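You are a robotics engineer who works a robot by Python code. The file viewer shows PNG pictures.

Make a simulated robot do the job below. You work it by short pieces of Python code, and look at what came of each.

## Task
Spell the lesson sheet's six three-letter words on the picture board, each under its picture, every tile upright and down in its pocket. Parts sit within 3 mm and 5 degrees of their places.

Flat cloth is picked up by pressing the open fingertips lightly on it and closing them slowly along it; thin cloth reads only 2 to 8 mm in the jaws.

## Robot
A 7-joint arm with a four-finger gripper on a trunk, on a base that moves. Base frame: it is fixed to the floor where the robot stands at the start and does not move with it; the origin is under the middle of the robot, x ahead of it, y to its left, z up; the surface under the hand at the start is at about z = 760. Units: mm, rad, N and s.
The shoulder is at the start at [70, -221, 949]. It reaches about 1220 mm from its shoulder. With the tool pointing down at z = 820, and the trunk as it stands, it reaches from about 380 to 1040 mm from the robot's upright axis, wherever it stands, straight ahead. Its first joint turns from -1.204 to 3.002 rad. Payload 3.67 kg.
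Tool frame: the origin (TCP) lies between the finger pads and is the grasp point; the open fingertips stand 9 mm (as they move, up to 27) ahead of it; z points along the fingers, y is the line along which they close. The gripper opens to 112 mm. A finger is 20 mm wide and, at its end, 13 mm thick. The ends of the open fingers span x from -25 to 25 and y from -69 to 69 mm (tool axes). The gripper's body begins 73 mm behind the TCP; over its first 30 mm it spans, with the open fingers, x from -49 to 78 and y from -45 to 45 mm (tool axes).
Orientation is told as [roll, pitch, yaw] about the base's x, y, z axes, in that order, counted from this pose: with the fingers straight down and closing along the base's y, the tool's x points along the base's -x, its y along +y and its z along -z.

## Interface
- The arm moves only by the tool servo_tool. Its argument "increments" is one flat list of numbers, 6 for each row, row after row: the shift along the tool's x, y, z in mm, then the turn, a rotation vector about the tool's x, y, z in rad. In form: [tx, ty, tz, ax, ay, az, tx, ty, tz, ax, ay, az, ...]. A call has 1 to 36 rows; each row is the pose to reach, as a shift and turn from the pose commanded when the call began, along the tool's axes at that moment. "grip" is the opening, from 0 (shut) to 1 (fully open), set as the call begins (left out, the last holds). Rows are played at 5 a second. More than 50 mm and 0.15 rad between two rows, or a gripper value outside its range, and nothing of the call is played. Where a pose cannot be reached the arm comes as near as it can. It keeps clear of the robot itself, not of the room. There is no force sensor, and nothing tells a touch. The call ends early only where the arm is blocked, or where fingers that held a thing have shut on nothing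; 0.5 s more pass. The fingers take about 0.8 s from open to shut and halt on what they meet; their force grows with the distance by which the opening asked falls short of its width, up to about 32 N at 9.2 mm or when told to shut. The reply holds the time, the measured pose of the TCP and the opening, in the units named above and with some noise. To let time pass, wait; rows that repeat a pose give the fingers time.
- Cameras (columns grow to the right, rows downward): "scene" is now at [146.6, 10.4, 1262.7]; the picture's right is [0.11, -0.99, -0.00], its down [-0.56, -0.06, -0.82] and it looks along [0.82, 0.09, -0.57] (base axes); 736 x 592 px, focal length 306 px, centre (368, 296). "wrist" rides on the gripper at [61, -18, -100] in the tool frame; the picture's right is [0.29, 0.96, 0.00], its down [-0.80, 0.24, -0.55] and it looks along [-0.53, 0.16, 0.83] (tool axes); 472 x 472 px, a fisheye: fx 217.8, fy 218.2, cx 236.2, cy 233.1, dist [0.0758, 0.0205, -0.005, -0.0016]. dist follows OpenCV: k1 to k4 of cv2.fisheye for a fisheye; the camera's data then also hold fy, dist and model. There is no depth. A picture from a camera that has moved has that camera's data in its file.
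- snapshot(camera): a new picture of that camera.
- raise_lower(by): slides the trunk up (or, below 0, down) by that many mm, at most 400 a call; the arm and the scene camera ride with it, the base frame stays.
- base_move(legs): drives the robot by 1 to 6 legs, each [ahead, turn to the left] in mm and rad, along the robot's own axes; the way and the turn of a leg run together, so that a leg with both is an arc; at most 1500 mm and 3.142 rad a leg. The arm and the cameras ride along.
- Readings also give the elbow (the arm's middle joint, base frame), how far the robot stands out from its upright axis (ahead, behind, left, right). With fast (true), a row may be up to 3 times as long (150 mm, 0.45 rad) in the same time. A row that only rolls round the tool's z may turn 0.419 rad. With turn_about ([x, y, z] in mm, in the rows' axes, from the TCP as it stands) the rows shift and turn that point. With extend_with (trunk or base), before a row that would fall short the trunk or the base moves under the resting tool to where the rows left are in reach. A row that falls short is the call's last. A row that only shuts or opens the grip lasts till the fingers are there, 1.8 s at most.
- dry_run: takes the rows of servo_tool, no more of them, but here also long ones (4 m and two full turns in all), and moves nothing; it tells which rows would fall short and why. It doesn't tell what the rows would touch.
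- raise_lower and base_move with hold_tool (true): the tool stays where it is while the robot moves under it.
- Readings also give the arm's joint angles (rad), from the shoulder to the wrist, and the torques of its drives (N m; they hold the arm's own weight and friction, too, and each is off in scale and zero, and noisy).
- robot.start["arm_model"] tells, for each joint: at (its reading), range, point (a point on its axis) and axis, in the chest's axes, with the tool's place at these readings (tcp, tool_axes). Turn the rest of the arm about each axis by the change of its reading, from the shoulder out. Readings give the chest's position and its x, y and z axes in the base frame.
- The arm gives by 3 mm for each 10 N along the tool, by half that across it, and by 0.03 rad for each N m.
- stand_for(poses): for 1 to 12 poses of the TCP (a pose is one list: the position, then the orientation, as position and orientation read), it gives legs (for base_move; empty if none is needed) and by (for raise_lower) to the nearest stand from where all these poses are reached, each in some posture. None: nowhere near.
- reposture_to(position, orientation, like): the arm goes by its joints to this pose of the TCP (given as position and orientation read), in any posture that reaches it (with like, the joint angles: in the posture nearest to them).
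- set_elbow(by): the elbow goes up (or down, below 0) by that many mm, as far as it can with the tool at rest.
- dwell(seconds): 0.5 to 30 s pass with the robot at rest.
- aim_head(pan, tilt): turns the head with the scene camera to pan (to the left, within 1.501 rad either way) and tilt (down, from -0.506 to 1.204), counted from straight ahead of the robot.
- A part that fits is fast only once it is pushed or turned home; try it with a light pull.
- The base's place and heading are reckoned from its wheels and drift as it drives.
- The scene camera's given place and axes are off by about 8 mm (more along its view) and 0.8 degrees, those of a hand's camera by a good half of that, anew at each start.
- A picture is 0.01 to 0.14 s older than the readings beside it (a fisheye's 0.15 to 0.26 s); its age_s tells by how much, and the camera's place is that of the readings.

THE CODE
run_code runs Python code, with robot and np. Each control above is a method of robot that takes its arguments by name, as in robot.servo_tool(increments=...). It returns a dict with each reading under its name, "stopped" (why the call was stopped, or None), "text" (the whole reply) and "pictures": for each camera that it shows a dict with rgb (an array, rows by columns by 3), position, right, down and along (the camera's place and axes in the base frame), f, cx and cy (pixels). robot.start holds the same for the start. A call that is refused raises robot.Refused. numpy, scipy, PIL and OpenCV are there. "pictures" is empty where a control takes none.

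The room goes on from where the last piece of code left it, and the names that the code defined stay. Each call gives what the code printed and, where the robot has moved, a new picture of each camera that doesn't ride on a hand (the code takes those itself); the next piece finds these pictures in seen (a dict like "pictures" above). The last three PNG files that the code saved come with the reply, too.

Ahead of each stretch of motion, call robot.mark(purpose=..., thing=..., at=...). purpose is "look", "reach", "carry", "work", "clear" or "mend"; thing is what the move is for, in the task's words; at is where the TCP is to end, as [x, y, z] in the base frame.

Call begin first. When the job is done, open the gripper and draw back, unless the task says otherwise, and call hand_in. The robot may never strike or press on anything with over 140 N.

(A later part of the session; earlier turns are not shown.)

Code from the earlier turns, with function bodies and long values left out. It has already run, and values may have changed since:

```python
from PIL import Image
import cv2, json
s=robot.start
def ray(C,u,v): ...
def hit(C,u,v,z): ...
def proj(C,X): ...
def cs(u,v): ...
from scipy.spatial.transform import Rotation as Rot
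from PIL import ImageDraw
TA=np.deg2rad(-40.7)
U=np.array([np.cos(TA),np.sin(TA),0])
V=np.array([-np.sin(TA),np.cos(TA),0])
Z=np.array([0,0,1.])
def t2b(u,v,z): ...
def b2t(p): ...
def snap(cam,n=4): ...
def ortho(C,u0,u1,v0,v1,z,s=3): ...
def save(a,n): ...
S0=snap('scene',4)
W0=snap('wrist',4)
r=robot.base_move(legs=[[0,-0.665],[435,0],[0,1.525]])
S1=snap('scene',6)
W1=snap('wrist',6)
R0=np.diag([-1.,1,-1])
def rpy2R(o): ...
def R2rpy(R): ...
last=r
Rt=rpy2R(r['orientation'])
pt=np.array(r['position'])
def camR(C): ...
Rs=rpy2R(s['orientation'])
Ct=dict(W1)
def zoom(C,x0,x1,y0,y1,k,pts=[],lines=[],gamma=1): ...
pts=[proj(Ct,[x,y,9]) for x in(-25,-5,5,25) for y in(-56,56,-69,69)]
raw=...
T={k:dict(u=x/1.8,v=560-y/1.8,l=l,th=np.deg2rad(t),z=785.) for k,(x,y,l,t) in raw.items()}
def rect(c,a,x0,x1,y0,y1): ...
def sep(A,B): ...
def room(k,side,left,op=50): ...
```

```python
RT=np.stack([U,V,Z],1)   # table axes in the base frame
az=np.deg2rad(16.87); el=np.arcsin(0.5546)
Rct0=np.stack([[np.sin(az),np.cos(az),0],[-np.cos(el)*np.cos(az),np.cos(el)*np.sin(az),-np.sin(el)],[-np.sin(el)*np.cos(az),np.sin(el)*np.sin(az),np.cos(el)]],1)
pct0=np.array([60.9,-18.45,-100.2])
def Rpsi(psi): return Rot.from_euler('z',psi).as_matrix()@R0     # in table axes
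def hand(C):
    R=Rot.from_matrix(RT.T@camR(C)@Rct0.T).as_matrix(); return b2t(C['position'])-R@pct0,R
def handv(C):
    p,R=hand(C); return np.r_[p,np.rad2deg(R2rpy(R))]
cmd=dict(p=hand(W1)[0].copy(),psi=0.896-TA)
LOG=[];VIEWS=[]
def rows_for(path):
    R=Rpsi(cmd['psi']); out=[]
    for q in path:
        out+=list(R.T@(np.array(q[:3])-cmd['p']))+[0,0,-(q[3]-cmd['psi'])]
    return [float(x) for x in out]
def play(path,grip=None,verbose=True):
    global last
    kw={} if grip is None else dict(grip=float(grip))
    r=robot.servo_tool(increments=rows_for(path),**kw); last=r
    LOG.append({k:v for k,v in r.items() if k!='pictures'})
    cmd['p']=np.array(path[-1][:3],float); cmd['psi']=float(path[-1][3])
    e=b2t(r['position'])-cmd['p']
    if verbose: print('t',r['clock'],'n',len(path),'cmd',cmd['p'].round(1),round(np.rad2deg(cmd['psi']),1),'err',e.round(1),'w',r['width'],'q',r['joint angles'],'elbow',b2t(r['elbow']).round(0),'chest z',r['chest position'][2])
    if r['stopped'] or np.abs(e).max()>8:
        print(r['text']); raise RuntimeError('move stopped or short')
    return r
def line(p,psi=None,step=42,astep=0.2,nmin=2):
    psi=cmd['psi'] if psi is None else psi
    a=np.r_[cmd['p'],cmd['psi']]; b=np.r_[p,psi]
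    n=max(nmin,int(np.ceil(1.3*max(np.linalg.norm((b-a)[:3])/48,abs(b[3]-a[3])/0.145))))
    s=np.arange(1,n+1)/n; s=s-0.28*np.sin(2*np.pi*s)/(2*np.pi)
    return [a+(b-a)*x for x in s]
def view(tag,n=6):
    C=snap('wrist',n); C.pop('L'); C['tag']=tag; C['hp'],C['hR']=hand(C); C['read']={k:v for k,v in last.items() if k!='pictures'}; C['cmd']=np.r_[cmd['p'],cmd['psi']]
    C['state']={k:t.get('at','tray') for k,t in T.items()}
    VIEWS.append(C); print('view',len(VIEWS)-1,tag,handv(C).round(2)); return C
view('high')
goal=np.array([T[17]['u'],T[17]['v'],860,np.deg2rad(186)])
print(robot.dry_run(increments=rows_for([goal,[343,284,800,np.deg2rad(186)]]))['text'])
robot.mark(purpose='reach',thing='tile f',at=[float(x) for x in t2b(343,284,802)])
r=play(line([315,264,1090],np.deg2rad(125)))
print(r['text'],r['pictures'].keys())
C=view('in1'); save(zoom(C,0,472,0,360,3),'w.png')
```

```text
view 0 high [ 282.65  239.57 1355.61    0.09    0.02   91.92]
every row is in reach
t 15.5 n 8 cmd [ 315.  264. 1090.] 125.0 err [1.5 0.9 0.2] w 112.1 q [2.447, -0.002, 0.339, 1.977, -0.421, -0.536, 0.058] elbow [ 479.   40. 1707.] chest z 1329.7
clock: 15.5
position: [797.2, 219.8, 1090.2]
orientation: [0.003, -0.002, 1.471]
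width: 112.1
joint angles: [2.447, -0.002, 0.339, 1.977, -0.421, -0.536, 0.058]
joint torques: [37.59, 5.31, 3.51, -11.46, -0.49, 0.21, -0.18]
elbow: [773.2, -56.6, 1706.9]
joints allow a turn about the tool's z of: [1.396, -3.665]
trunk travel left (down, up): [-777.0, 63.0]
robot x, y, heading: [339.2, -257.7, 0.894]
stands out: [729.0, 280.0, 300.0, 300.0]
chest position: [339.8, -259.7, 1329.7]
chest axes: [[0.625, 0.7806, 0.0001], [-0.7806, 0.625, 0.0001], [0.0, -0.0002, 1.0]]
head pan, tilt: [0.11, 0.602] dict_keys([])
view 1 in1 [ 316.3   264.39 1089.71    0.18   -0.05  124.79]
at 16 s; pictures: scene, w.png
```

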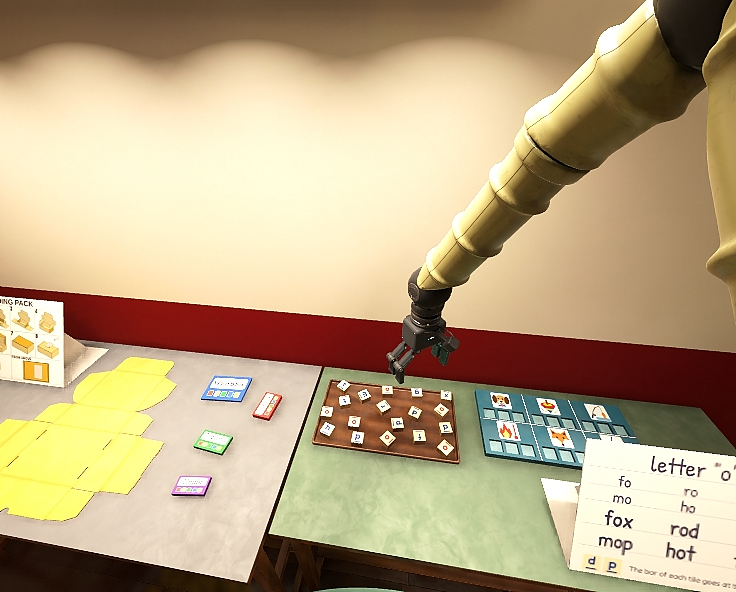

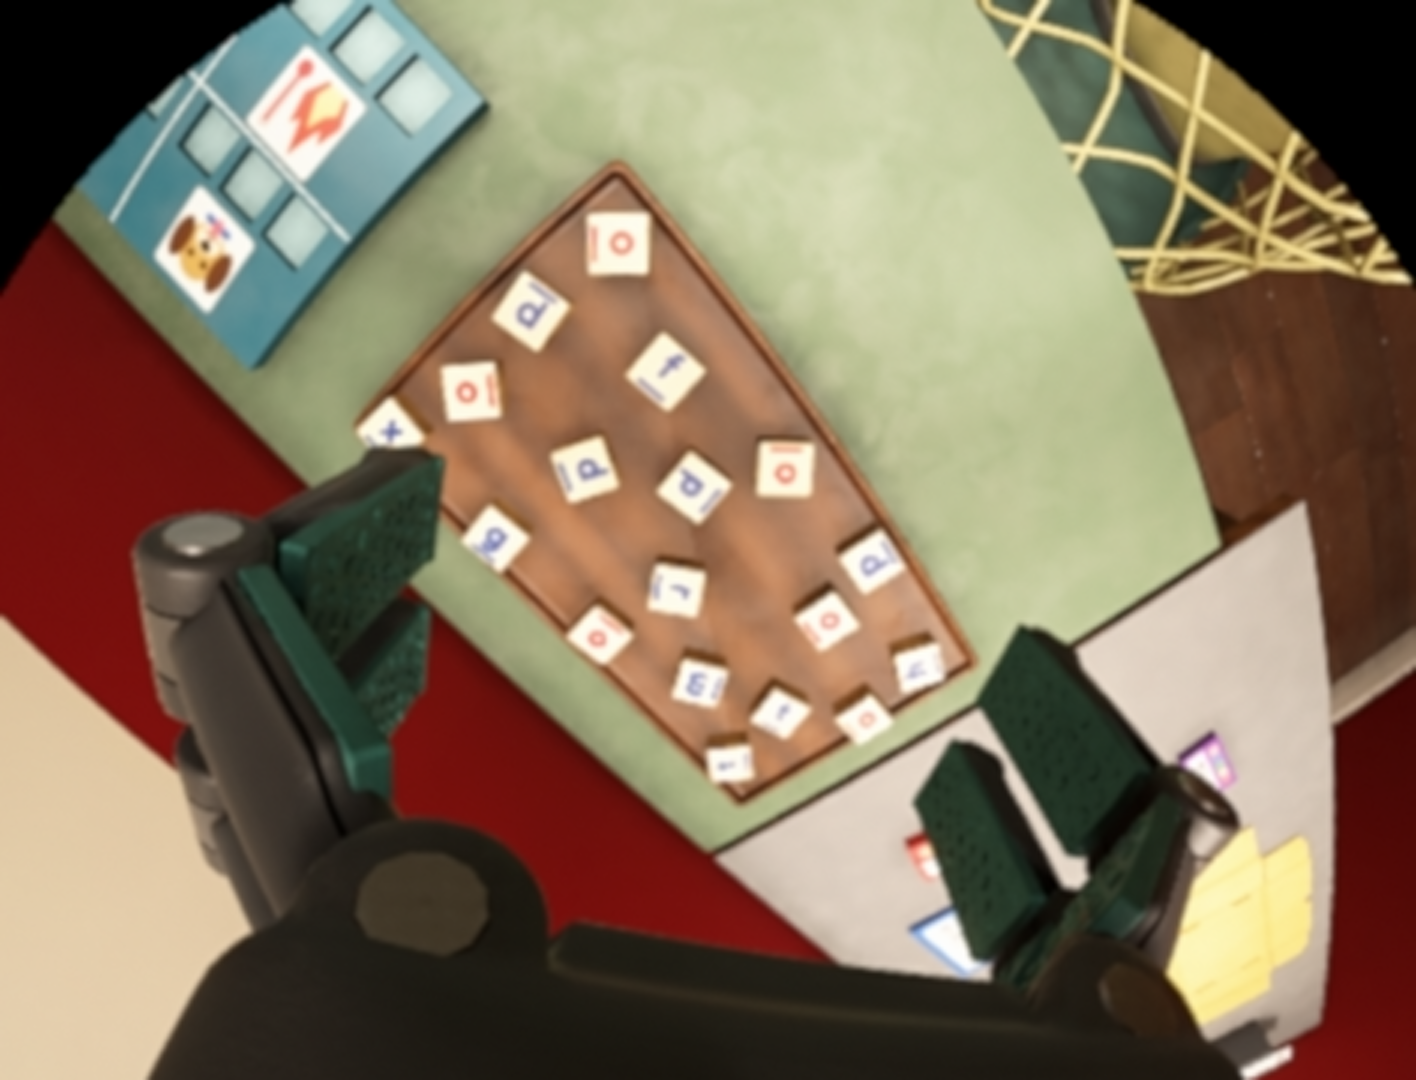

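```python
D=np.deg2rad
for ps in(60,30,0,-30,-60,200,260,290,320):
    path=[np.r_[cmd['p'],a] for a in np.linspace(cmd['psi'],D(ps),8)[1:]]
    print(ps,robot.dry_run(increments=rows_for(path))['text'])
def dry(wps):
    path=[];a=np.r_[cmd['p'],cmd['psi']]
    for w in wps:
        b=np.array([w[0],w[1],w[2],D(w[3])]); n=max(1,int(np.ceil(abs(b[3]-a[3])/0.8)))
        path+=[a+(b-a)*x for x in np.arange(1,n+1)/n]; a=b
    out=rows_for(path)
    return robot.dry_run(increments=out)['text']
print(dry([[343,284,860,186],[343,284,800,186],[343,284,860,186],[710,283,850,0],[710,283,800,0],[945,390,800,0]]))
```

```text
60 every row is in reach
30 every row is in reach
0 every row is in reach
-30 every row is in reach
-60 every row is in reach
200 every row is in reach
260 every row is in reach
290 every row is in reach
320 every row is in reach
every row is in reach
at 16 s; pictures: scene
```

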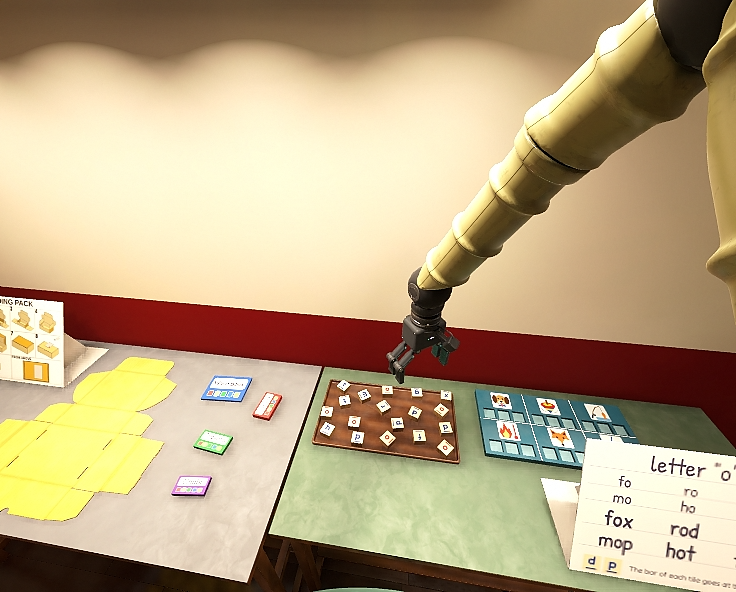

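```python
r=play(line([333,277,940],D(160)))
C=view('in2'); save(zoom(C,0,472,0,360,3),'w.png')
r=play(line([343,284,850],D(186)),grip=54/112)
print(r['text'])
C=view('in3'); save(zoom(C,0,472,0,360,3),'w2.png')
```

```text
t 17.7 n 6 cmd [333. 277. 940.] 160.0 err [-0.1  0.1 -1.7] w 112.1 q [2.173, 0.009, 0.305, 1.899, -0.719, -0.387, -0.335] elbow [ 480.  126. 1591.] chest z 1329.7
view 2 in2 [335.06 278.36 938.74   0.29  -0.13 159.75]
t 19.2 n 5 cmd [343. 284. 850.] 186.0 err [-0.5  1.1 -2.4] w 53.7 q [1.998, 0.031, 0.3, 1.81, -0.948, -0.349, -0.62] elbow [ 489.  169. 1514.] chest z 1329.0
clock: 19.2
position: [830.1, 218.2, 847.6]
orientation: [0.001, -0.006, 2.535]
width: 53.7
joint angles: [1.998, 0.031, 0.3, 1.81, -0.948, -0.349, -0.62]
joint torques: [45.96, 2.78, 7.46, -7.85, -0.33, 0.44, -0.03]
elbow: [865.4, 34.9, 1513.8]
joints allow a turn about the tool's z of: [3.665, -2.618]
trunk travel left (down, up): [-777.0, 63.0]
robot x, y, heading: [339.2, -257.7, 0.894]
stands out: [745.0, 280.0, 300.0, 300.0]
chest position: [339.9, -259.8, 1329.0]
chest axes: [[0.625, 0.7806, -0.0003], [-0.7806, 0.625, 0.0003], [0.0004, 0.0001, 1.0]]
head pan, tilt: [0.11, 0.602]
view 3 in3 [ 344.47  285.66  846.14    0.08   -0.2  -174.24]
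at 19 s; pictures: scene, w.png, w2.png
```

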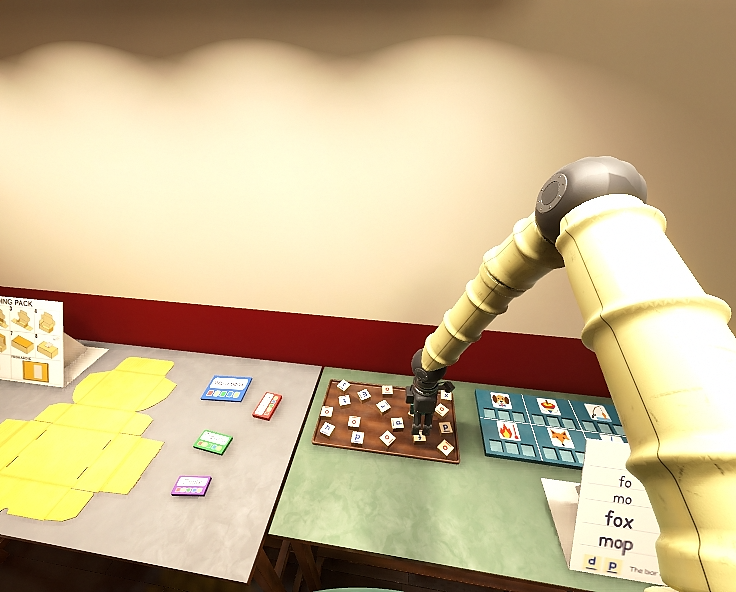

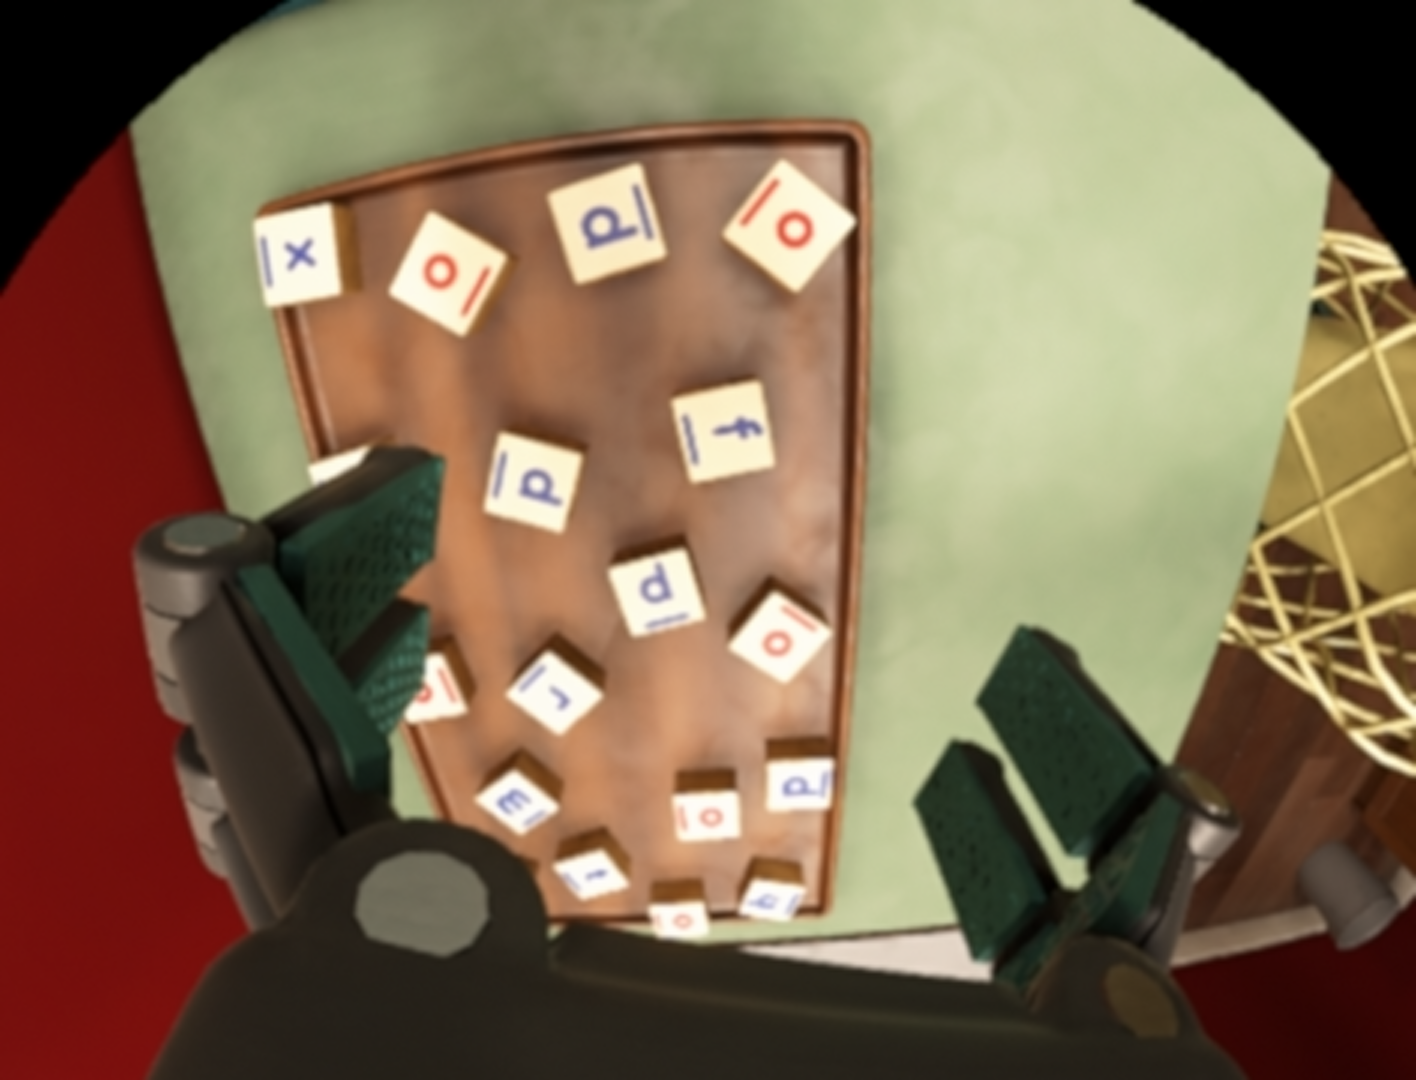

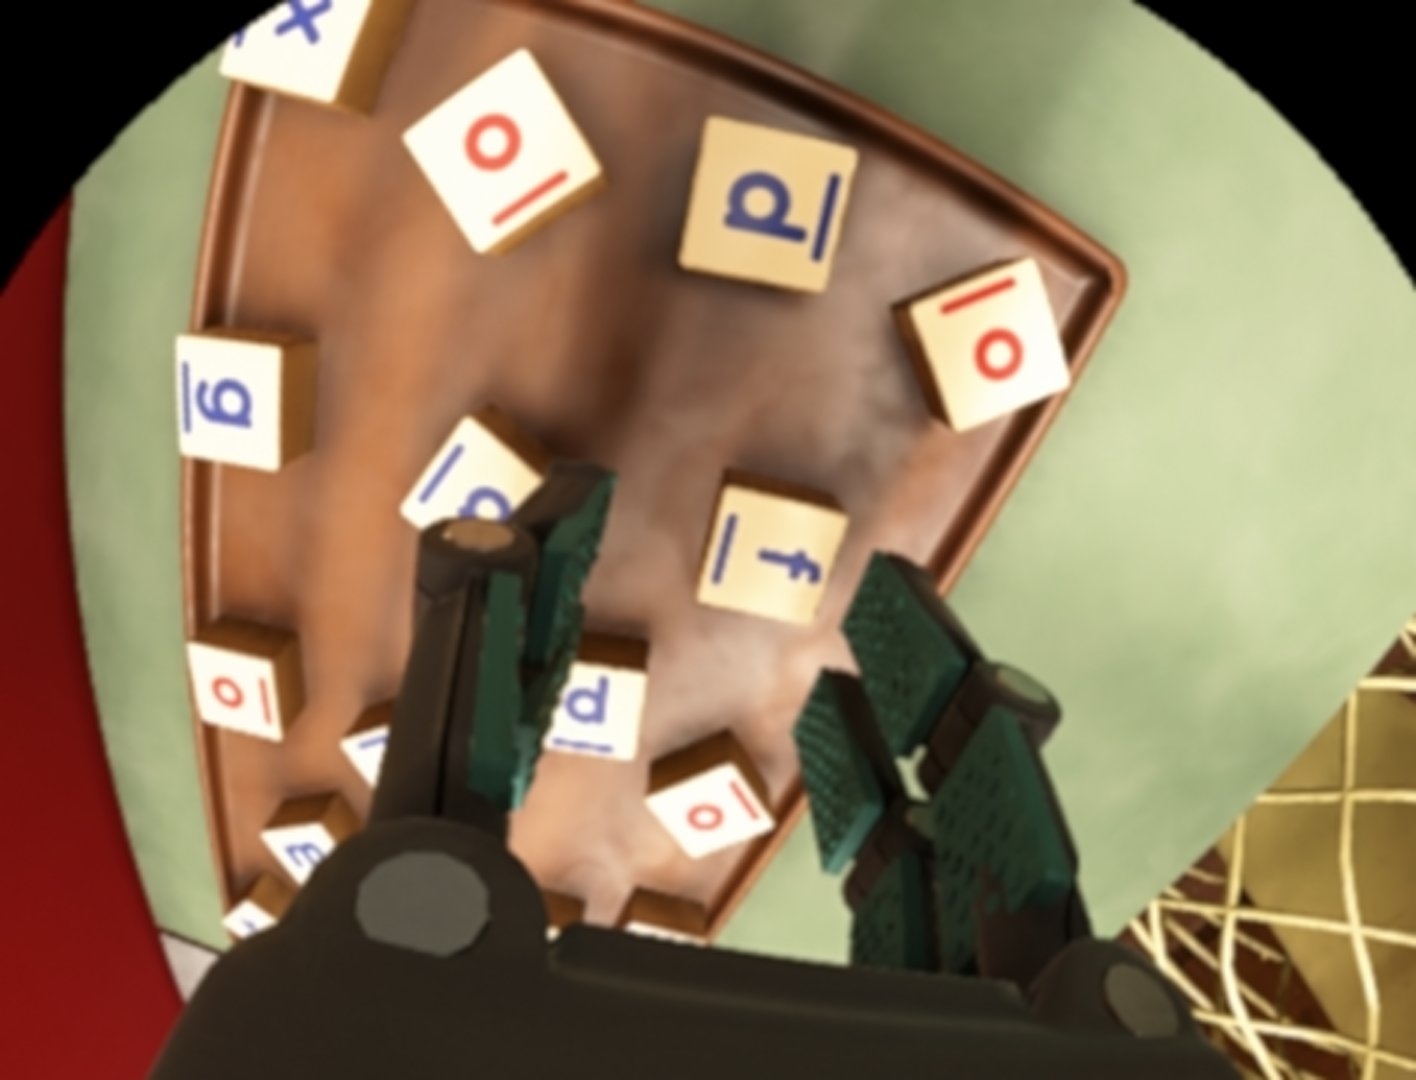

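```python
from scipy.optimize import least_squares
from scipy import ndimage as ndi
CAL=np.zeros(6)
def cam(C,cal=None,dv=None):
    cal=CAL if cal is None else cal; dv=C.get('dv',np.zeros(6)) if dv is None else dv
    R=Rot.from_rotvec(dv[3:]).as_matrix()@C['hR']; p=C['hp']+dv[:3]
    Rc=R@Rot.from_rotvec(cal[3:]).as_matrix()@Rct0
    K={k:C[k] for k in('f','fy','cx','cy','dist','model','rgb')}
    K.update(position=p+R@(pct0+cal[:3]),right=Rc[:,0],down=Rc[:,1],along=Rc[:,2]); return K
def toolcam(C,cal=None): return cam(dict(C,hp=np.zeros(3),hR=np.eye(3)),cal,np.zeros(6))
def patch(K,c,a,z,w,h,s):
    xx,yy=np.meshgrid((np.arange(int(2*w*s))+.5)/s-w,h-(np.arange(int(2*h*s))+.5)/s)
    X=np.stack([c[0]+xx*np.cos(a)-yy*np.sin(a),c[1]+xx*np.sin(a)+yy*np.cos(a),np.full_like(xx,z)],-1)
    q=proj(K,X).astype(np.float32); return cv2.remap(K['rgb'].astype(np.float32),q[...,0],q[...,1],cv2.INTER_CUBIC)
def samp(img,q): return ndi.map_coordinates(img,[q[...,1],q[...,0]],order=1,mode='constant',cval=np.nan)
def tile_edges(K,u,v,th,z,half,rng,n=9):
    g=K['rgb'][...,1]; out=[]
    for e in range(4):
        a=th+e*np.pi/2; nn=np.array([np.cos(a),np.sin(a),0]); tt=np.array([-nn[1],nn[0],0])
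        for t in np.linspace(-.75,.75,n)*half:
            X=np.array([u,v,z])+nn*half+tt*t; q=proj(K,X); dt=proj(K,X+tt*.1)-q; dn=(proj(K,X+nn*.1)-q)*10
            m=np.array([-dt[1],dt[0]]); m/=np.linalg.norm(m); m*=np.sign(m@dn); sc=m@dn
            if np.hypot(q[0]-236,q[1]-233)>262: continue
            ss=np.arange(-rng-3,rng+3.01,.25); pr=samp(g,q+ss[:,None]*m)
            if np.isnan(pr).any(): continue
            gr=-ndi.gaussian_filter1d(pr,2.,order=1)*4
            ok=np.abs(ss)<=rng; sco=np.where(ok,gr,-1e9); 
            pk=[i for i in range(12,len(ss)-12) if gr[i]>=gr[i-1] and gr[i]>gr[i+1] and gr[i]>12 and pr[i-7]>150 and pr[i+11]<pr[i-7]-45]
            if not pk: continue
            i=pk[-1]
            w=np.clip(gr[i-7:i+8]-.4*gr[i],0,None); s0=(w*ss[i-7:i+8]).sum()/w.sum()
            out.append((e,*(q+s0*m),sc))
    return np.array(out).reshape(-1,4)
def edge_res(K,E,u,v,th,z,hx,hy=None,bias=0):
    hy=hx if hy is None else hy
    X=hit(K,E[:,1],E[:,2],z); a=th+E[:,0]*np.pi/2
    return ((X[:,0]-u)*np.cos(a)+(X[:,1]-v)*np.sin(a)-np.where(E[:,0]%2==0,hy,hx))*E[:,3]-bias
def fit_tile(K,u,v,th,z,half=18,rngs=(6,3,1.5)):
    x=np.array([u,v,th,half])
    for rng in rngs:
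        E=tile_edges(K,*x[:3],z,x[3],rng)
        if len(E)<14: return None,E,9
        o=least_squares(lambda x:np.r_[edge_res(K,E,*x[:3],z,x[3]),(x[3]-half)*.3],x,loss='soft_l1',f_scale=.3); x=o.x
    rr=edge_res(K,E,*x[:3],z,x[3]); E=E[np.abs(rr)<.6]
    return x,E,np.sqrt(np.mean(rr[np.abs(rr)<.6]**2))
OBS={}
for vi in (1,2,3):
    K=cam(VIEWS[vi])
    for k,t in T.items():
        x,E,rms=fit_tile(K,t['u'],t['v']-3,t['th'],790)
        if x is not None and min(np.bincount(E[:,0].astype(int),minlength=4))>=5:
            OBS[vi,k]=E; print(vi,k,t['l'],x[:2].round(1),np.rad2deg(x[2]).round(1),x[3].round(2),len(E),round(rms,2))
            if vi<3: t['fit']=x
```

```text
1 3 o [246.1 416.2] 456.6 17.39 36 0.11
1 11 o [157.  286.8] -809.8 17.16 36 0.1
1 14 h [ 83.  251.6] 72.7 17.32 34 0.19
1 15 p [175.3 237.7] 88.9 17.29 36 0.09
at 19 s; pictures: none, as the robot has not moved
```

```python
OBS={}
for k,t in T.items(): t['u']+=13;t['v']-=14+(t['v']-250)*.03
for vi in (1,2,3):
    K=cam(VIEWS[vi])
    for k,t in T.items():
        x,E,rms=fit_tile(K,t['u'],t['v'],t['th'],790,17.3,rngs=(4,2,1.5))
        if x is not None and min(np.bincount(E[:,0].astype(int),minlength=4))>=5:
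            OBS[vi,k]=E; print(vi,k,t['l'],x[:2].round(1),np.rad2deg(x[2]).round(1),x[3].round(2),len(E),round(rms,2))
            if vi<3: t['u'],t['v']=x[:2]; t['th']+=(x[2]-t['th']+np.pi/4)%(np.pi/2)-np.pi/4
```

```text
1 1 t [ 98.7 415. ] 59.4 17.51 36 0.2
1 2 m [171.6 386.6] 35.6 17.49 36 0.14
1 3 o [246.1 416.2] 96.8 17.39 36 0.11
1 6 t [113.4 356.2] 289.7 17.2 36 0.09
1 7 r [239.  353.1] 220.2 17.3 36 0.13
1 8 d [337.8 345. ] 248.2 17.26 36 0.17
1 9 o [419.8 364.3] 51.7 17.24 36 0.21
1 10 o [ 68.  309.1] 273.9 17.36 36 0.12
1 11 o [157.  286.8] 270.2 17.16 36 0.1
1 12 d [285.7 299.8] 12.4 17.16 36 0.15
1 13 p [429.  304.7] 101.8 17.16 36 0.09
1 14 h [ 83.1 251.6] 72.9 17.3 35 0.2
1 15 p [175.3 237.7] 88.9 17.29 36 0.09
1 16 o [260.8 248.1] 140.9 17.07 36 0.12
1 17 f [351.1 268.8] 279.1 17.11 36 0.16
1 18 o [424.4 242.5] 229.7 17.18 36 0.16
2 2 m [173.1 389.3] 35.8 17.27 36 0.11
2 6 t [115.2 359.4] 289.8 17.3 36 0.16
2 7 r [240.  355.6] 220.8 17.01 36 0.11
2 8 d [338.2 347.3] 247.8 16.82 36 0.12
2 9 o [419.6 366.5] 51.3 16.87 36 0.11
2 11 o [159.1 289.9] 270.8 17.27 36 0.15
2 12 d [286.6 302.6] 11.8 16.78 36 0.15
2 13 p [428.7 307.2] 101.6 16.7 36 0.07
2 14 h [ 86.4 255.1] 72.5 17.2 32 0.19
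2 15 p [177.8 241.4] 89.6 16.72 36 0.19
2 16 o [262.2 251.5] 141.0 16.89 36 0.12
2 17 f [351.6 271.6] 278.8 16.66 36 0.15
2 18 o [424.  245.5] 229.5 16.69 36 0.18
3 3 o [249.5 415.6] 97.3 16.57 36 0.13
3 4 g [344.  420.6] 97.1 16.45 34 0.21
3 9 o [418.7 364.9] 51.4 16.36 36 0.06
3 13 p [427.6 307.1] 101.9 16.12 36 0.2
3 16 o [265.6 252.4] 141.5 16.45 36 0.12
3 17 f [352.7 272.4] 278.9 15.91 35 0.24
3 18 o [423.3 246.9] 229.7 16.2 36 0.15
at 19 s; pictures: none, as the robot has not moved
```

```python
G=dict(zt=778.,half=17.,bias=.2)
def bundle(sp=.4,sr=.0015,verbose=True):
    global CAL
    vs=sorted({v for v,k in OBS}); ks=sorted({k for v,k in OBS})
    x0=np.r_[CAL,G['zt'],G['half'],G['half'],G['bias'],np.zeros(6*len(vs)),np.ravel([[T[k]['u'],T[k]['v'],T[k]['th']] for k in ks])]
    def f(x):
        dv=x[10:10+6*len(vs)].reshape(-1,6); tp=x[10+6*len(vs):].reshape(-1,3)
        Ks={v:cam(VIEWS[v],x[:6],dv[i]) for i,v in enumerate(vs)}
        R=[edge_res(Ks[v],E,*tp[ks.index(k)],x[6],x[7],x[8],x[9])/.35 for (v,k),E in OBS.items()]
        return np.concatenate(R+[x[:3]/3,x[3:6]/.008,(dv/np.r_[[sp]*3,[sr]*3]).ravel()])
    o=least_squares(f,x0,loss='soft_l1',f_scale=2,x_scale='jac'); x=o.x
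    sd=np.sqrt(np.diag(np.linalg.inv(o.jac.T@o.jac)))
    CAL=x[:6].copy(); G.update(zt=x[6],half=(x[7]+x[8])/2,bias=x[9])
    dv=x[10:10+6*len(vs)].reshape(-1,6); tp=x[10+6*len(vs):].reshape(-1,3)
    for i,v in enumerate(vs): VIEWS[v]['dv']=dv[i]
    for i,k in enumerate(ks): T[k]['u'],T[k]['v'],T[k]['th']=tp[i]
    print(x[:10],'\n',sd[:10],'\n',dv,'rms px',np.sqrt(np.mean(o.fun**2))*.35)
bundle()
OBS={}
T[5]['u']-=3
for vi in (0,1,2,3):
    K=cam(VIEWS[vi])
    for k,t in T.items():
        x,E,rms=fit_tile(K,t['u'],t['v'],t['th'],G['zt'],G['half'],rngs=(3 if k==5 else 1.5,1.5,1))
        if x is not None and min(np.bincount(E[:,0].astype(int),minlength=4))>=5 and rms<.25: OBS[vi,k]=E
print(len(OBS)); bundle()
ims=[]
for k,t in T.items():
    vi=max(v for v,j in OBS if j==k and (v<2 or OBS[v,j][:,3].min()>.5))
    ims.append(patch(cam(VIEWS[vi]),(t['u'],t['v']),t['th']-np.pi/2,G['zt'],24,24,4)); print(k,t['l'],round(t['u'],1),round(t['v'],1),round(np.rad2deg(t['th']),1))
save(np.vstack([np.hstack(ims[i:i+6]) for i in(0,6,12)]),'t.png')
Kt=toolcam(VIEWS[3])
pts=[proj(Kt,[x,y,9]) for x in(-25,-5,5,25) for y in(-56,56,-69,69)]
pts2=[proj(Kt,[x,y,25]) for x in(-25,-5,5,25) for y in(-26.85,26.85,-39.85,39.85)]
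save(np.vstack([np.hstack([zoom(W0,40,170,135,265,6,pts,gamma=.6),zoom(VIEWS[2],290,420,195,325,6,pts,gamma=.6)]),zoom(VIEWS[3],110,370,140,290,6,pts2,gamma=.6)]),'w.png')
```

```text
[ -0.9666  -1.7272   0.1343  -0.0102  -0.0026   0.0018 782.4421  16.6716  16.7103   0.4682] 
 [0.8831 1.0395 3.0004 0.0015 0.0016 0.0079 3.1388 0.0686 0.0698 0.0323] 
 [[ 0.1754  0.1835  0.0138  0.0013 -0.0011  0.0001]
 [-0.1889 -0.5949 -0.6215 -0.0021 -0.0009  0.0014]
 [ 0.0125  0.3218  0.5941 -0.0007  0.0011 -0.0015]] rms px 0.17678058614617967
54
[ -1.2648  -1.9007   0.1403  -0.0108  -0.0034   0.0026 782.4422  16.7577  16.778    0.3828] 
 [0.7672 0.989  3.0004 0.0013 0.0013 0.0078 3.0702 0.0465 0.0472 0.0201] 
 [[ 0.0618  0.043  -0.0512  0.0017 -0.0009  0.001 ]
 [ 0.1311  0.0994  0.0398  0.0003 -0.001  -0.0002]
 [-0.239  -0.6281 -0.5963 -0.0028 -0.0014  0.0011]
 [ 0.0381  0.3926  0.6188 -0.0008  0.0008 -0.0021]] rms px 0.17383012980949333
1 t 89.5 421.4 59.8
2 m 164.7 391.7 35.2
3 o 241.2 421.3 96.6
4 g 340.2 425.9 96.7
5 x 437.0 425.5 265.1
6 t 104.6 361.1 289.5
7 r 233.4 357.0 220.2
8 d 334.4 348.1 247.8
9 o 417.9 367.4 51.2
10 o 57.5 312.9 272.9
11 o 149.0 289.6 270.3
12 d 281.2 302.4 11.7
13 p 427.1 306.9 101.7
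14 h 72.7 254.2 72.0
15 p 167.7 239.5 89.3
16 o 255.5 249.9 140.8
17 f 347.9 270.5 278.7
18 o 422.3 243.5 229.5
at 19 s; pictures: t.png, w.png
```

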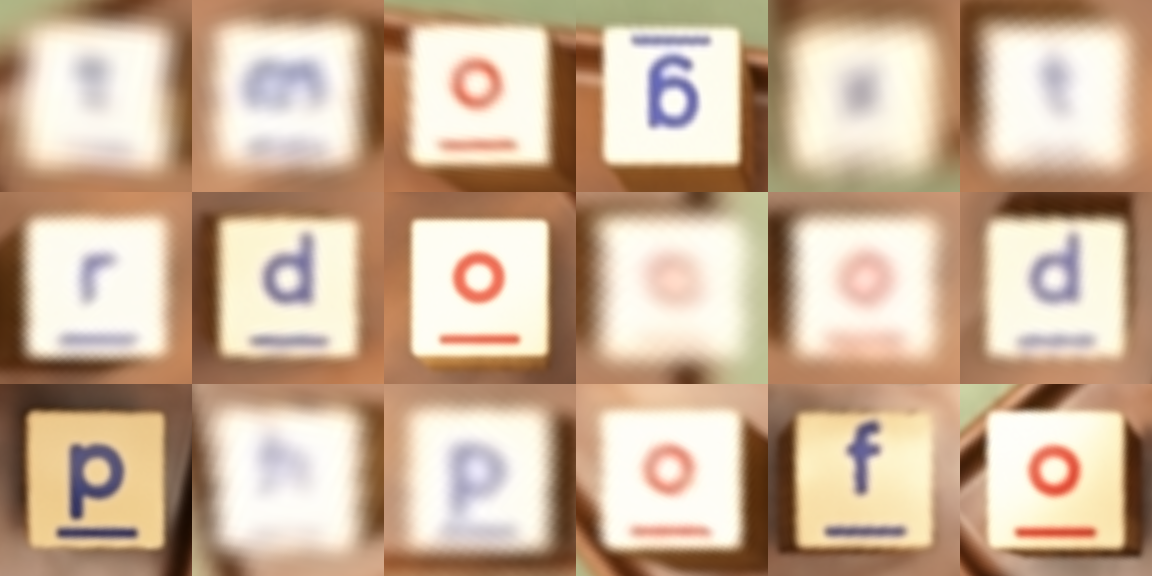

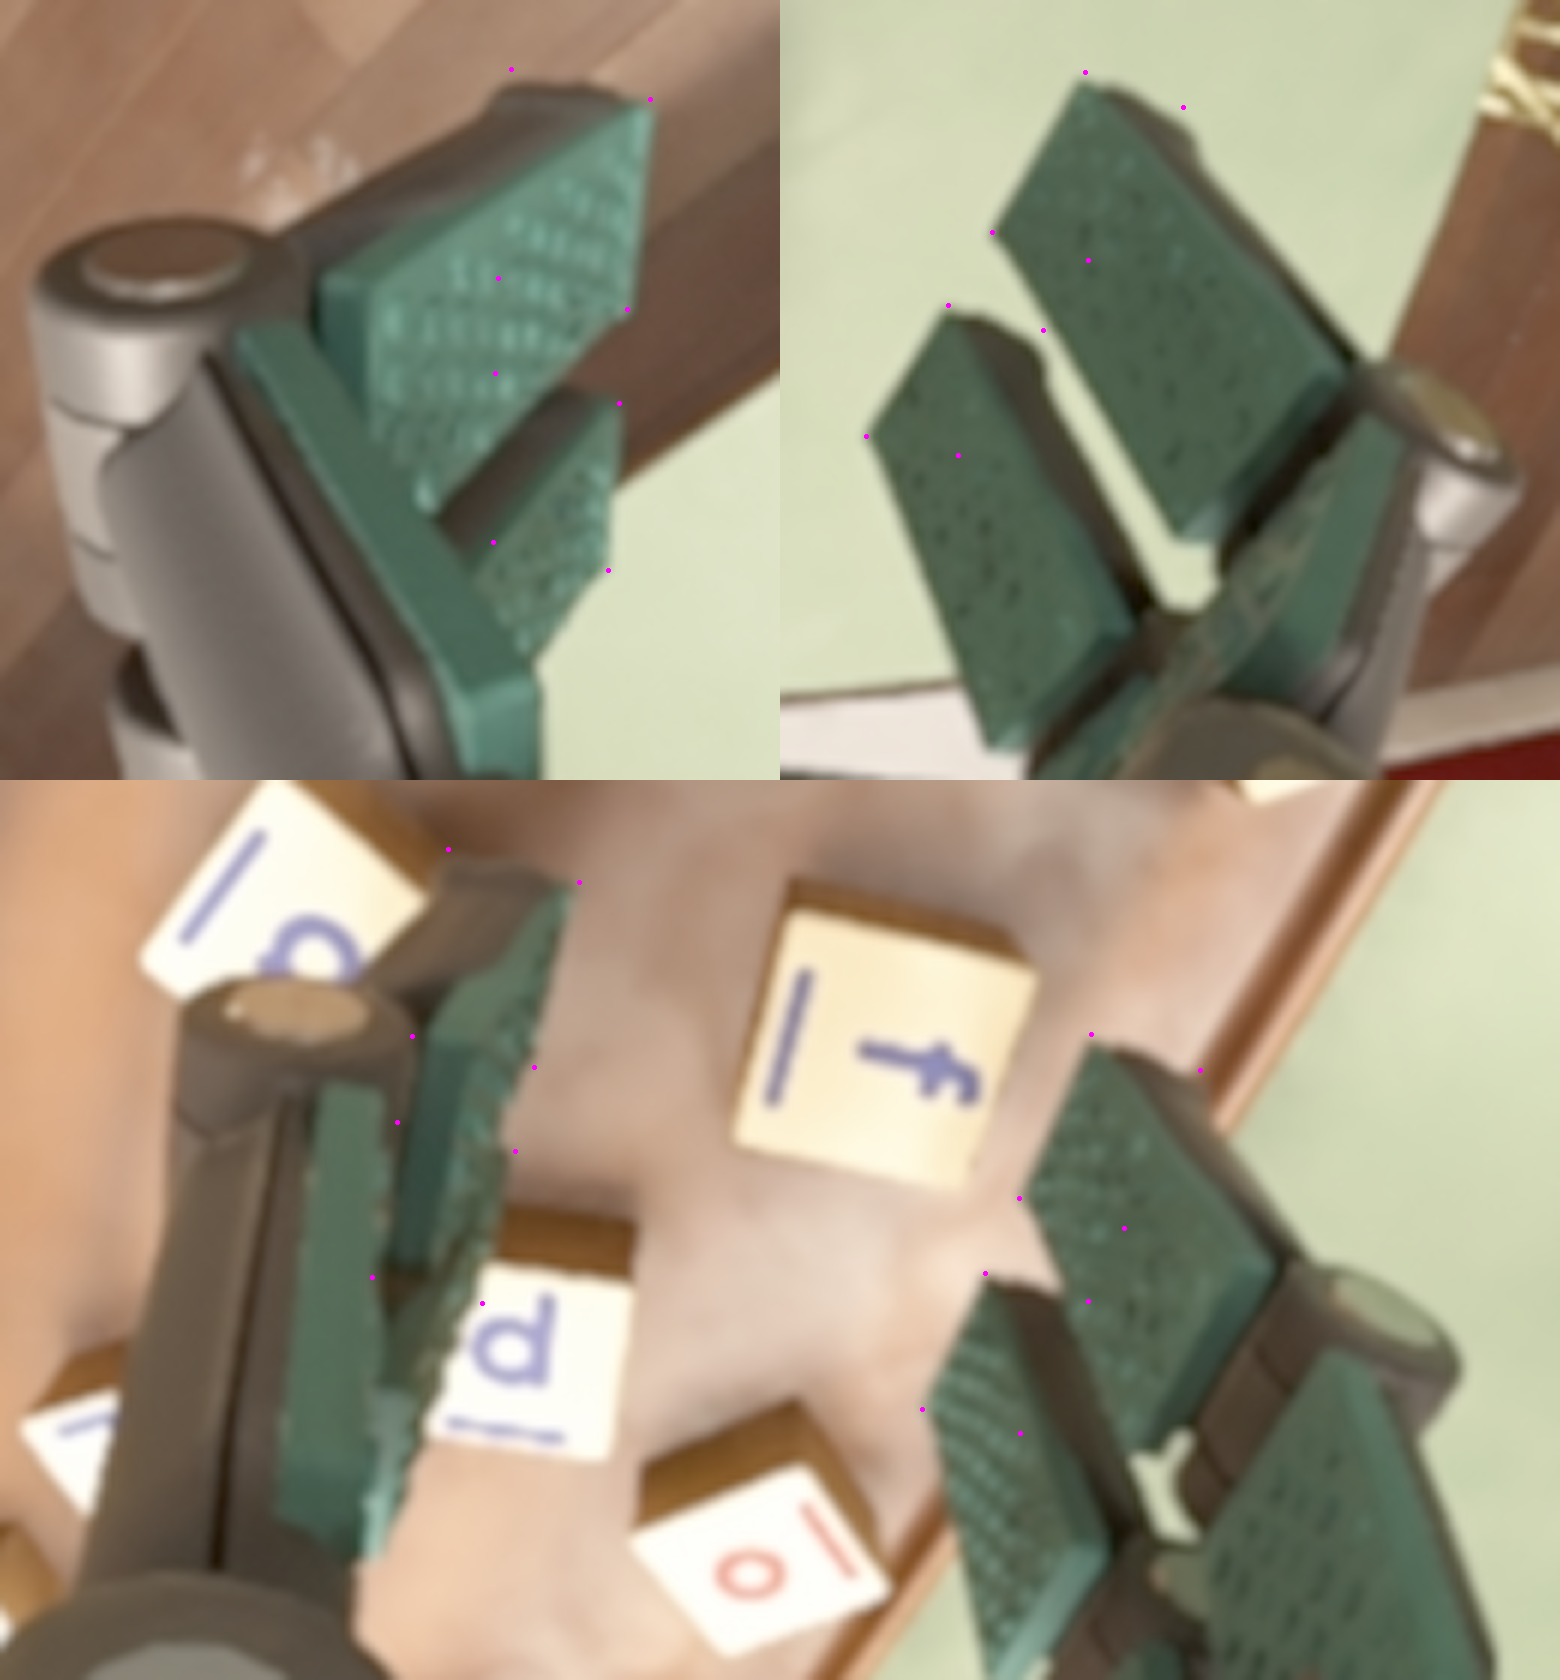

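```python
T[4]['th']+=np.pi
for (v,k),E in OBS.items():
    if k==4: E[:,0]=(E[:,0]+2)%4
K=cam(VIEWS[3])
def sq(u,v,th,h,z,n=8):
    c=rect((u,v),th,-h,h,-h,h); c=np.vstack([c,c[:1]])
    p=np.vstack([np.linspace(c[i],c[i+1],n) for i in range(4)]); return np.c_[p,np.full(len(p),z)]
def wall(K,p0,p1,z0,z1,s=10):
    p0=np.array(p0);p1=np.array(p1);L=np.linalg.norm(p1-p0)
    a,z=np.meshgrid(np.linspace(0,1,int(L*s)),z1-np.arange(int((z1-z0)*s))/s)
    X=np.concatenate([p0+(p1-p0)*a[...,None],z[...,None]],-1);q=proj(K,X).astype(np.float32)
    return cv2.remap(K['rgb'].astype(np.float32),q[...,0],q[...,1],cv2.INTER_CUBIC)
ims=[]
for k in(12,4,3):
    t=T[k]; e=max(range(4),key=lambda e:np.array([np.cos(t['th']+e*np.pi/2),np.sin(t['th']+e*np.pi/2)])@(K['position'][:2]-[t['u'],t['v']]))
    c=rect((t['u'],t['v']),t['th']+e*np.pi/2,0,17,-22,22); ims.append(wall(K,c[1],c[2],750,790)[:,:438])
a=np.hstack(ims); a[::50,::6]=(255,0,255); save(255*(a.clip(0)/255)**.7,'t.png')
save(np.vstack([patch(cam(VIEWS[i]),(760,365),0,775,250,135,3) for i in(0,1)]),'b.png')
save(zoom(S0,330,445,222,282,14),'s.png')
```

```text
at 19 s; pictures: t.png, b.png, s.png
```

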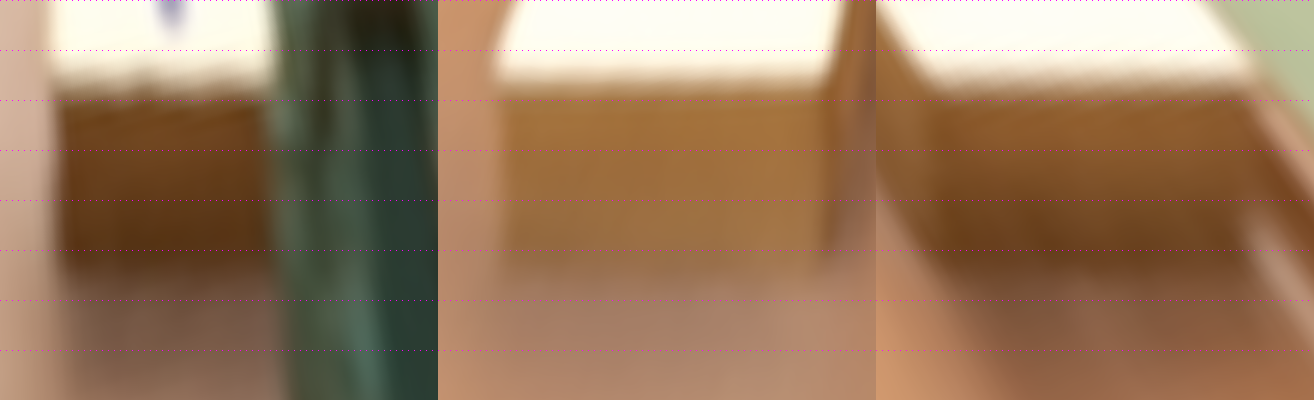

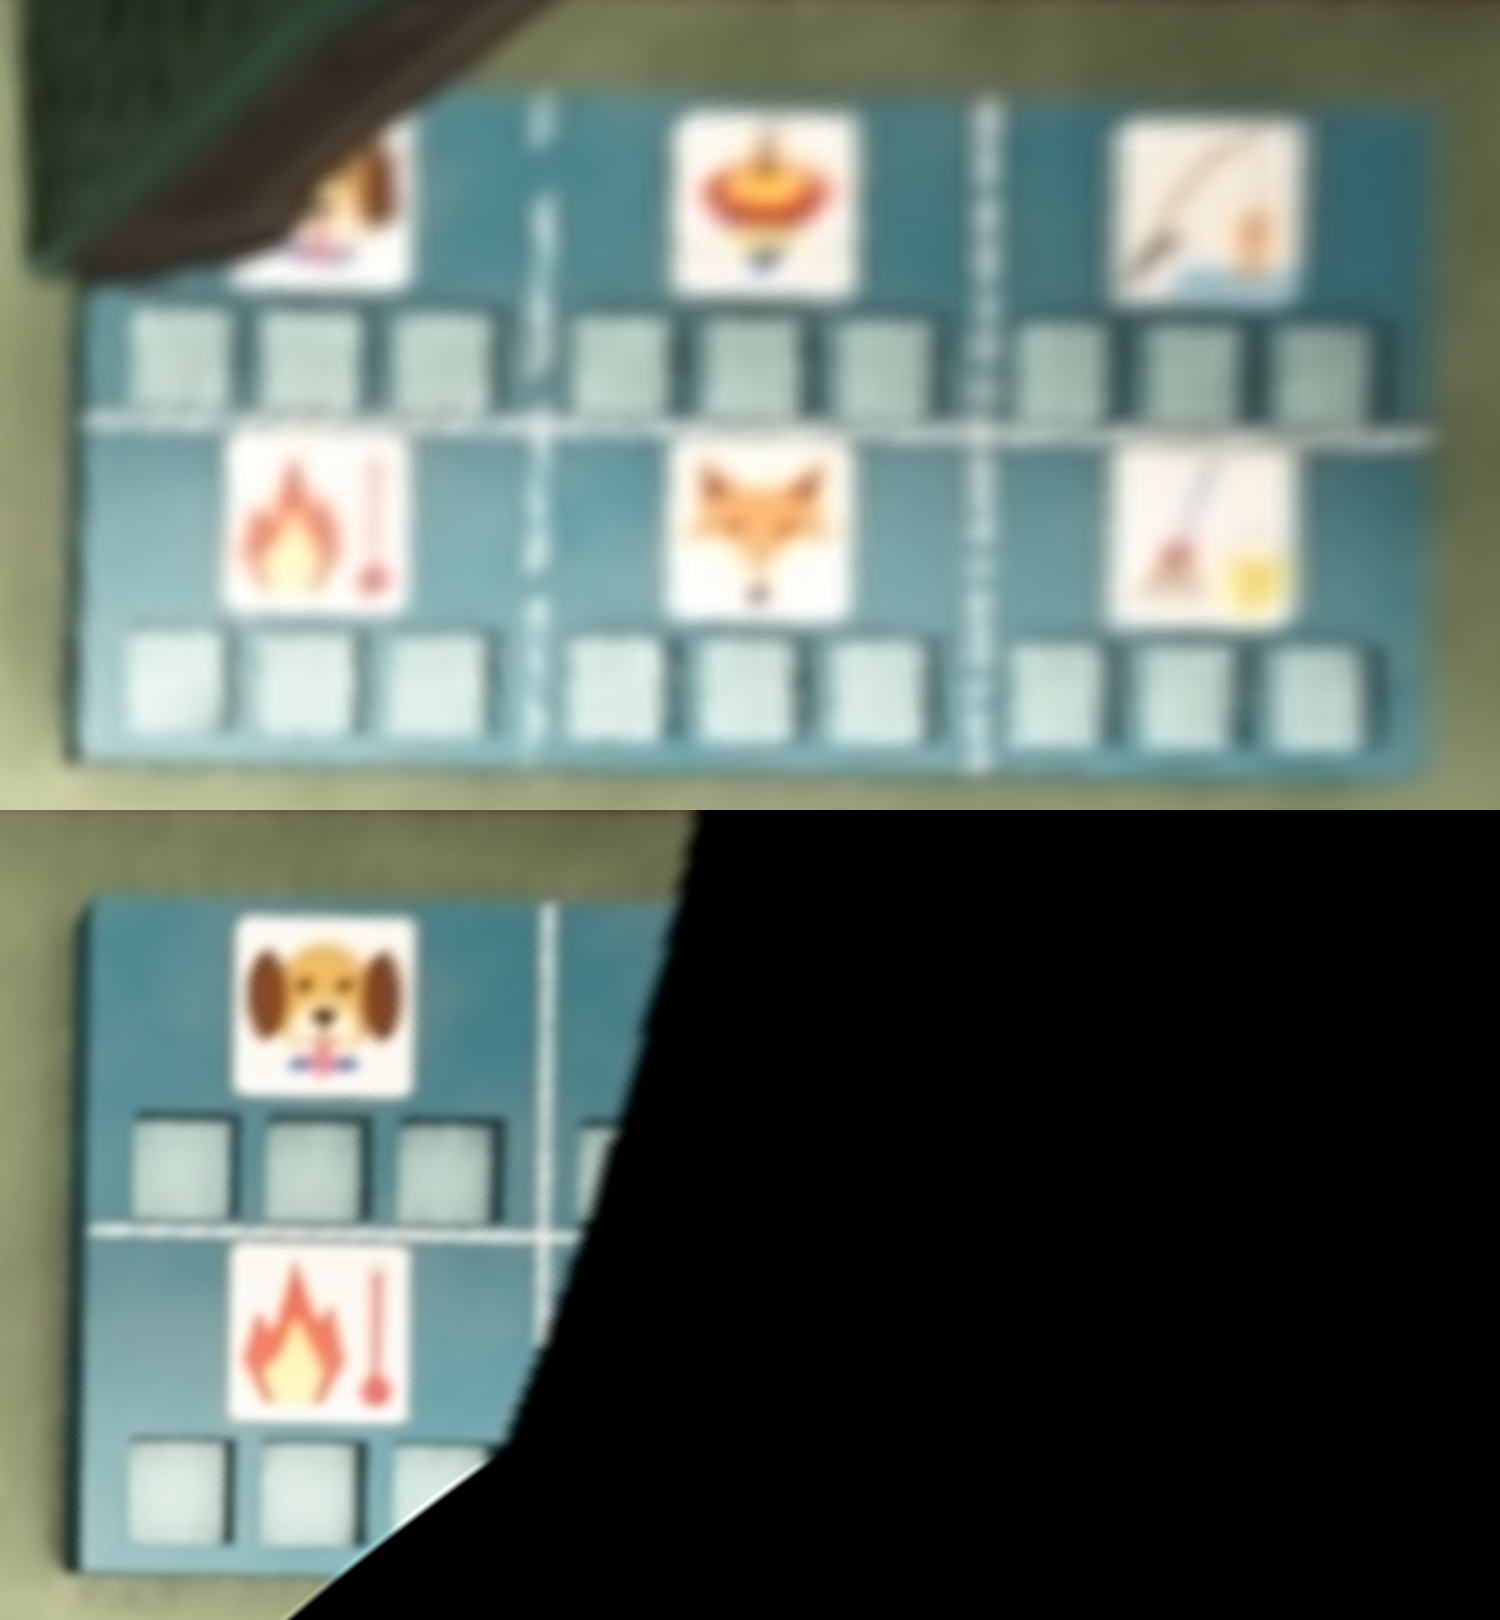

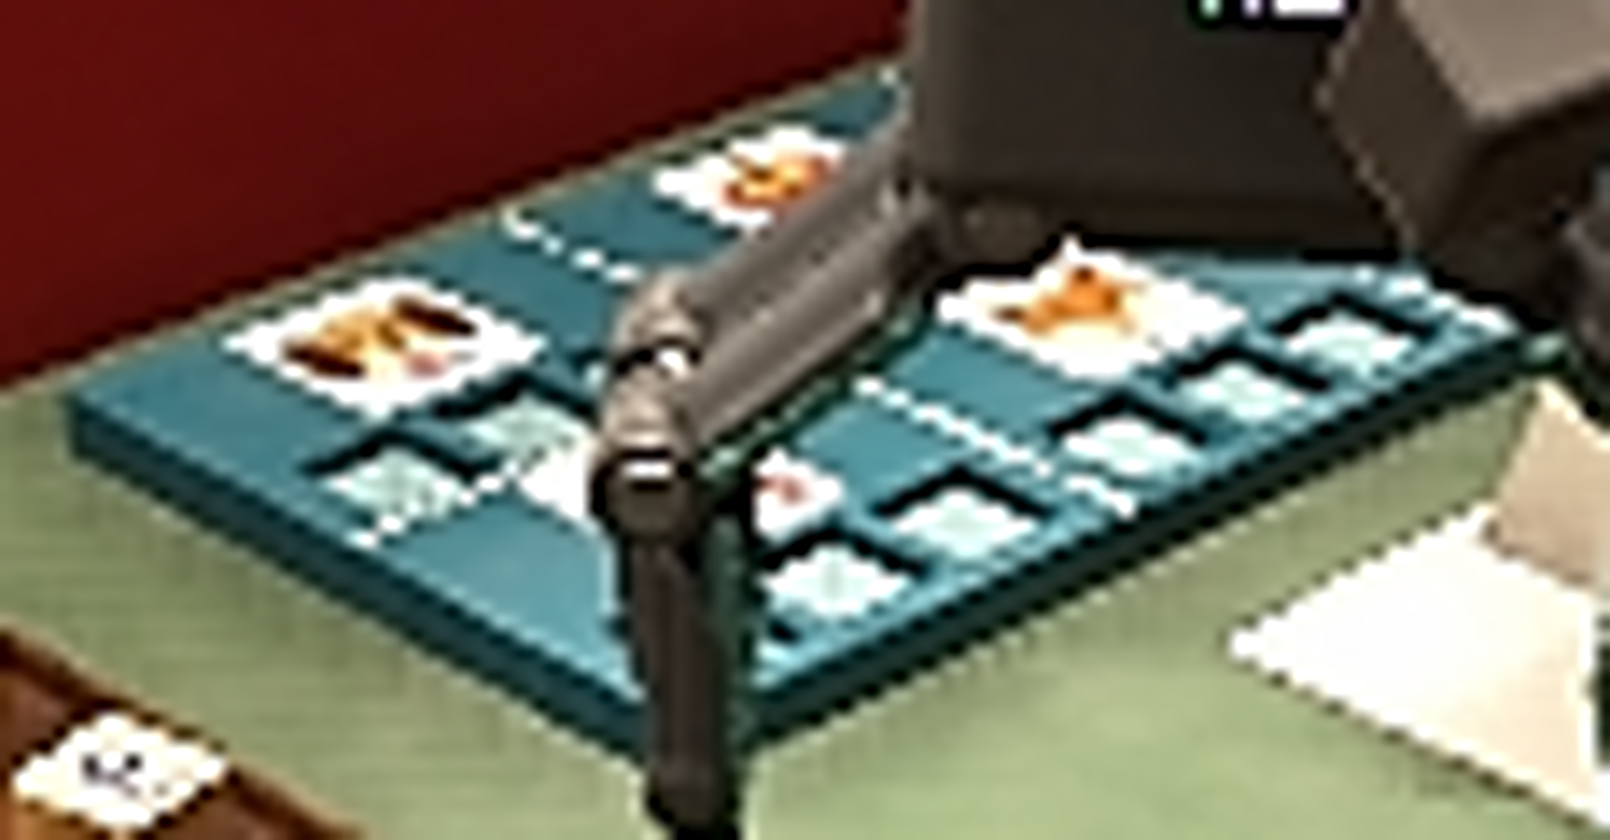

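```python
def actual(C):
    dv=C.get('dv',np.zeros(6)); R=Rot.from_rotvec(dv[3:]).as_matrix()@C['hR']; return C['hp']+dv[:3],R
def wrap(a): return (a+np.pi)%(2*np.pi)-np.pi
def descend(goal,n=4,lat=.5):
    a=np.r_[cmd['p'],cmd['psi']]; g=np.array(goal,float); out=[]
    for i in range(1,n+1):
        s=i/n; l=min(1,s/lat); l=np.sin(l*np.pi/2); q=a+(g-a)*l; q[2]=a[2]+(g[2]-a[2])*(s-.5*np.sin(2*np.pi*s)/(2*np.pi)); out.append(q)
    return out
ZG=800.2
p,R=actual(VIEWS[3]); t=T[17]
goal=np.r_[cmd['p']+np.array([t['u'],t['v'],ZG])-p+[0,0,.8],cmd['psi']+wrap(t['th']-np.pi/2-R2rpy(R)[2])]
r=play(descend(goal))
C=view('at f'); save(zoom(C,110,370,120,300,5),'w.png')
x,E,rms=fit_tile(cam(C),t['u'],t['v'],t['th'],G['zt'],17,rngs=(4,2,1.5)); print(x,np.rad2deg(x[2]),len(E),rms)
```

```text
t 20.3 n 4 cmd [346.4 268.5 804.2] 189.0 err [-1.  -1.1 -0.5] w 53.7 q [1.937, -0.021, 0.25, 1.801, -0.988, -0.265, -0.613] elbow [ 465.  177. 1482.] chest z 1329.0
view 4 at f [ 346.77  269.3   802.26    0.11   -0.21 -171.1 ]
[348.8091 271.4625   4.8713  16.6964] 279.1063303594349 23 0.1756356426772575
at 20 s; pictures: scene, w.png
```

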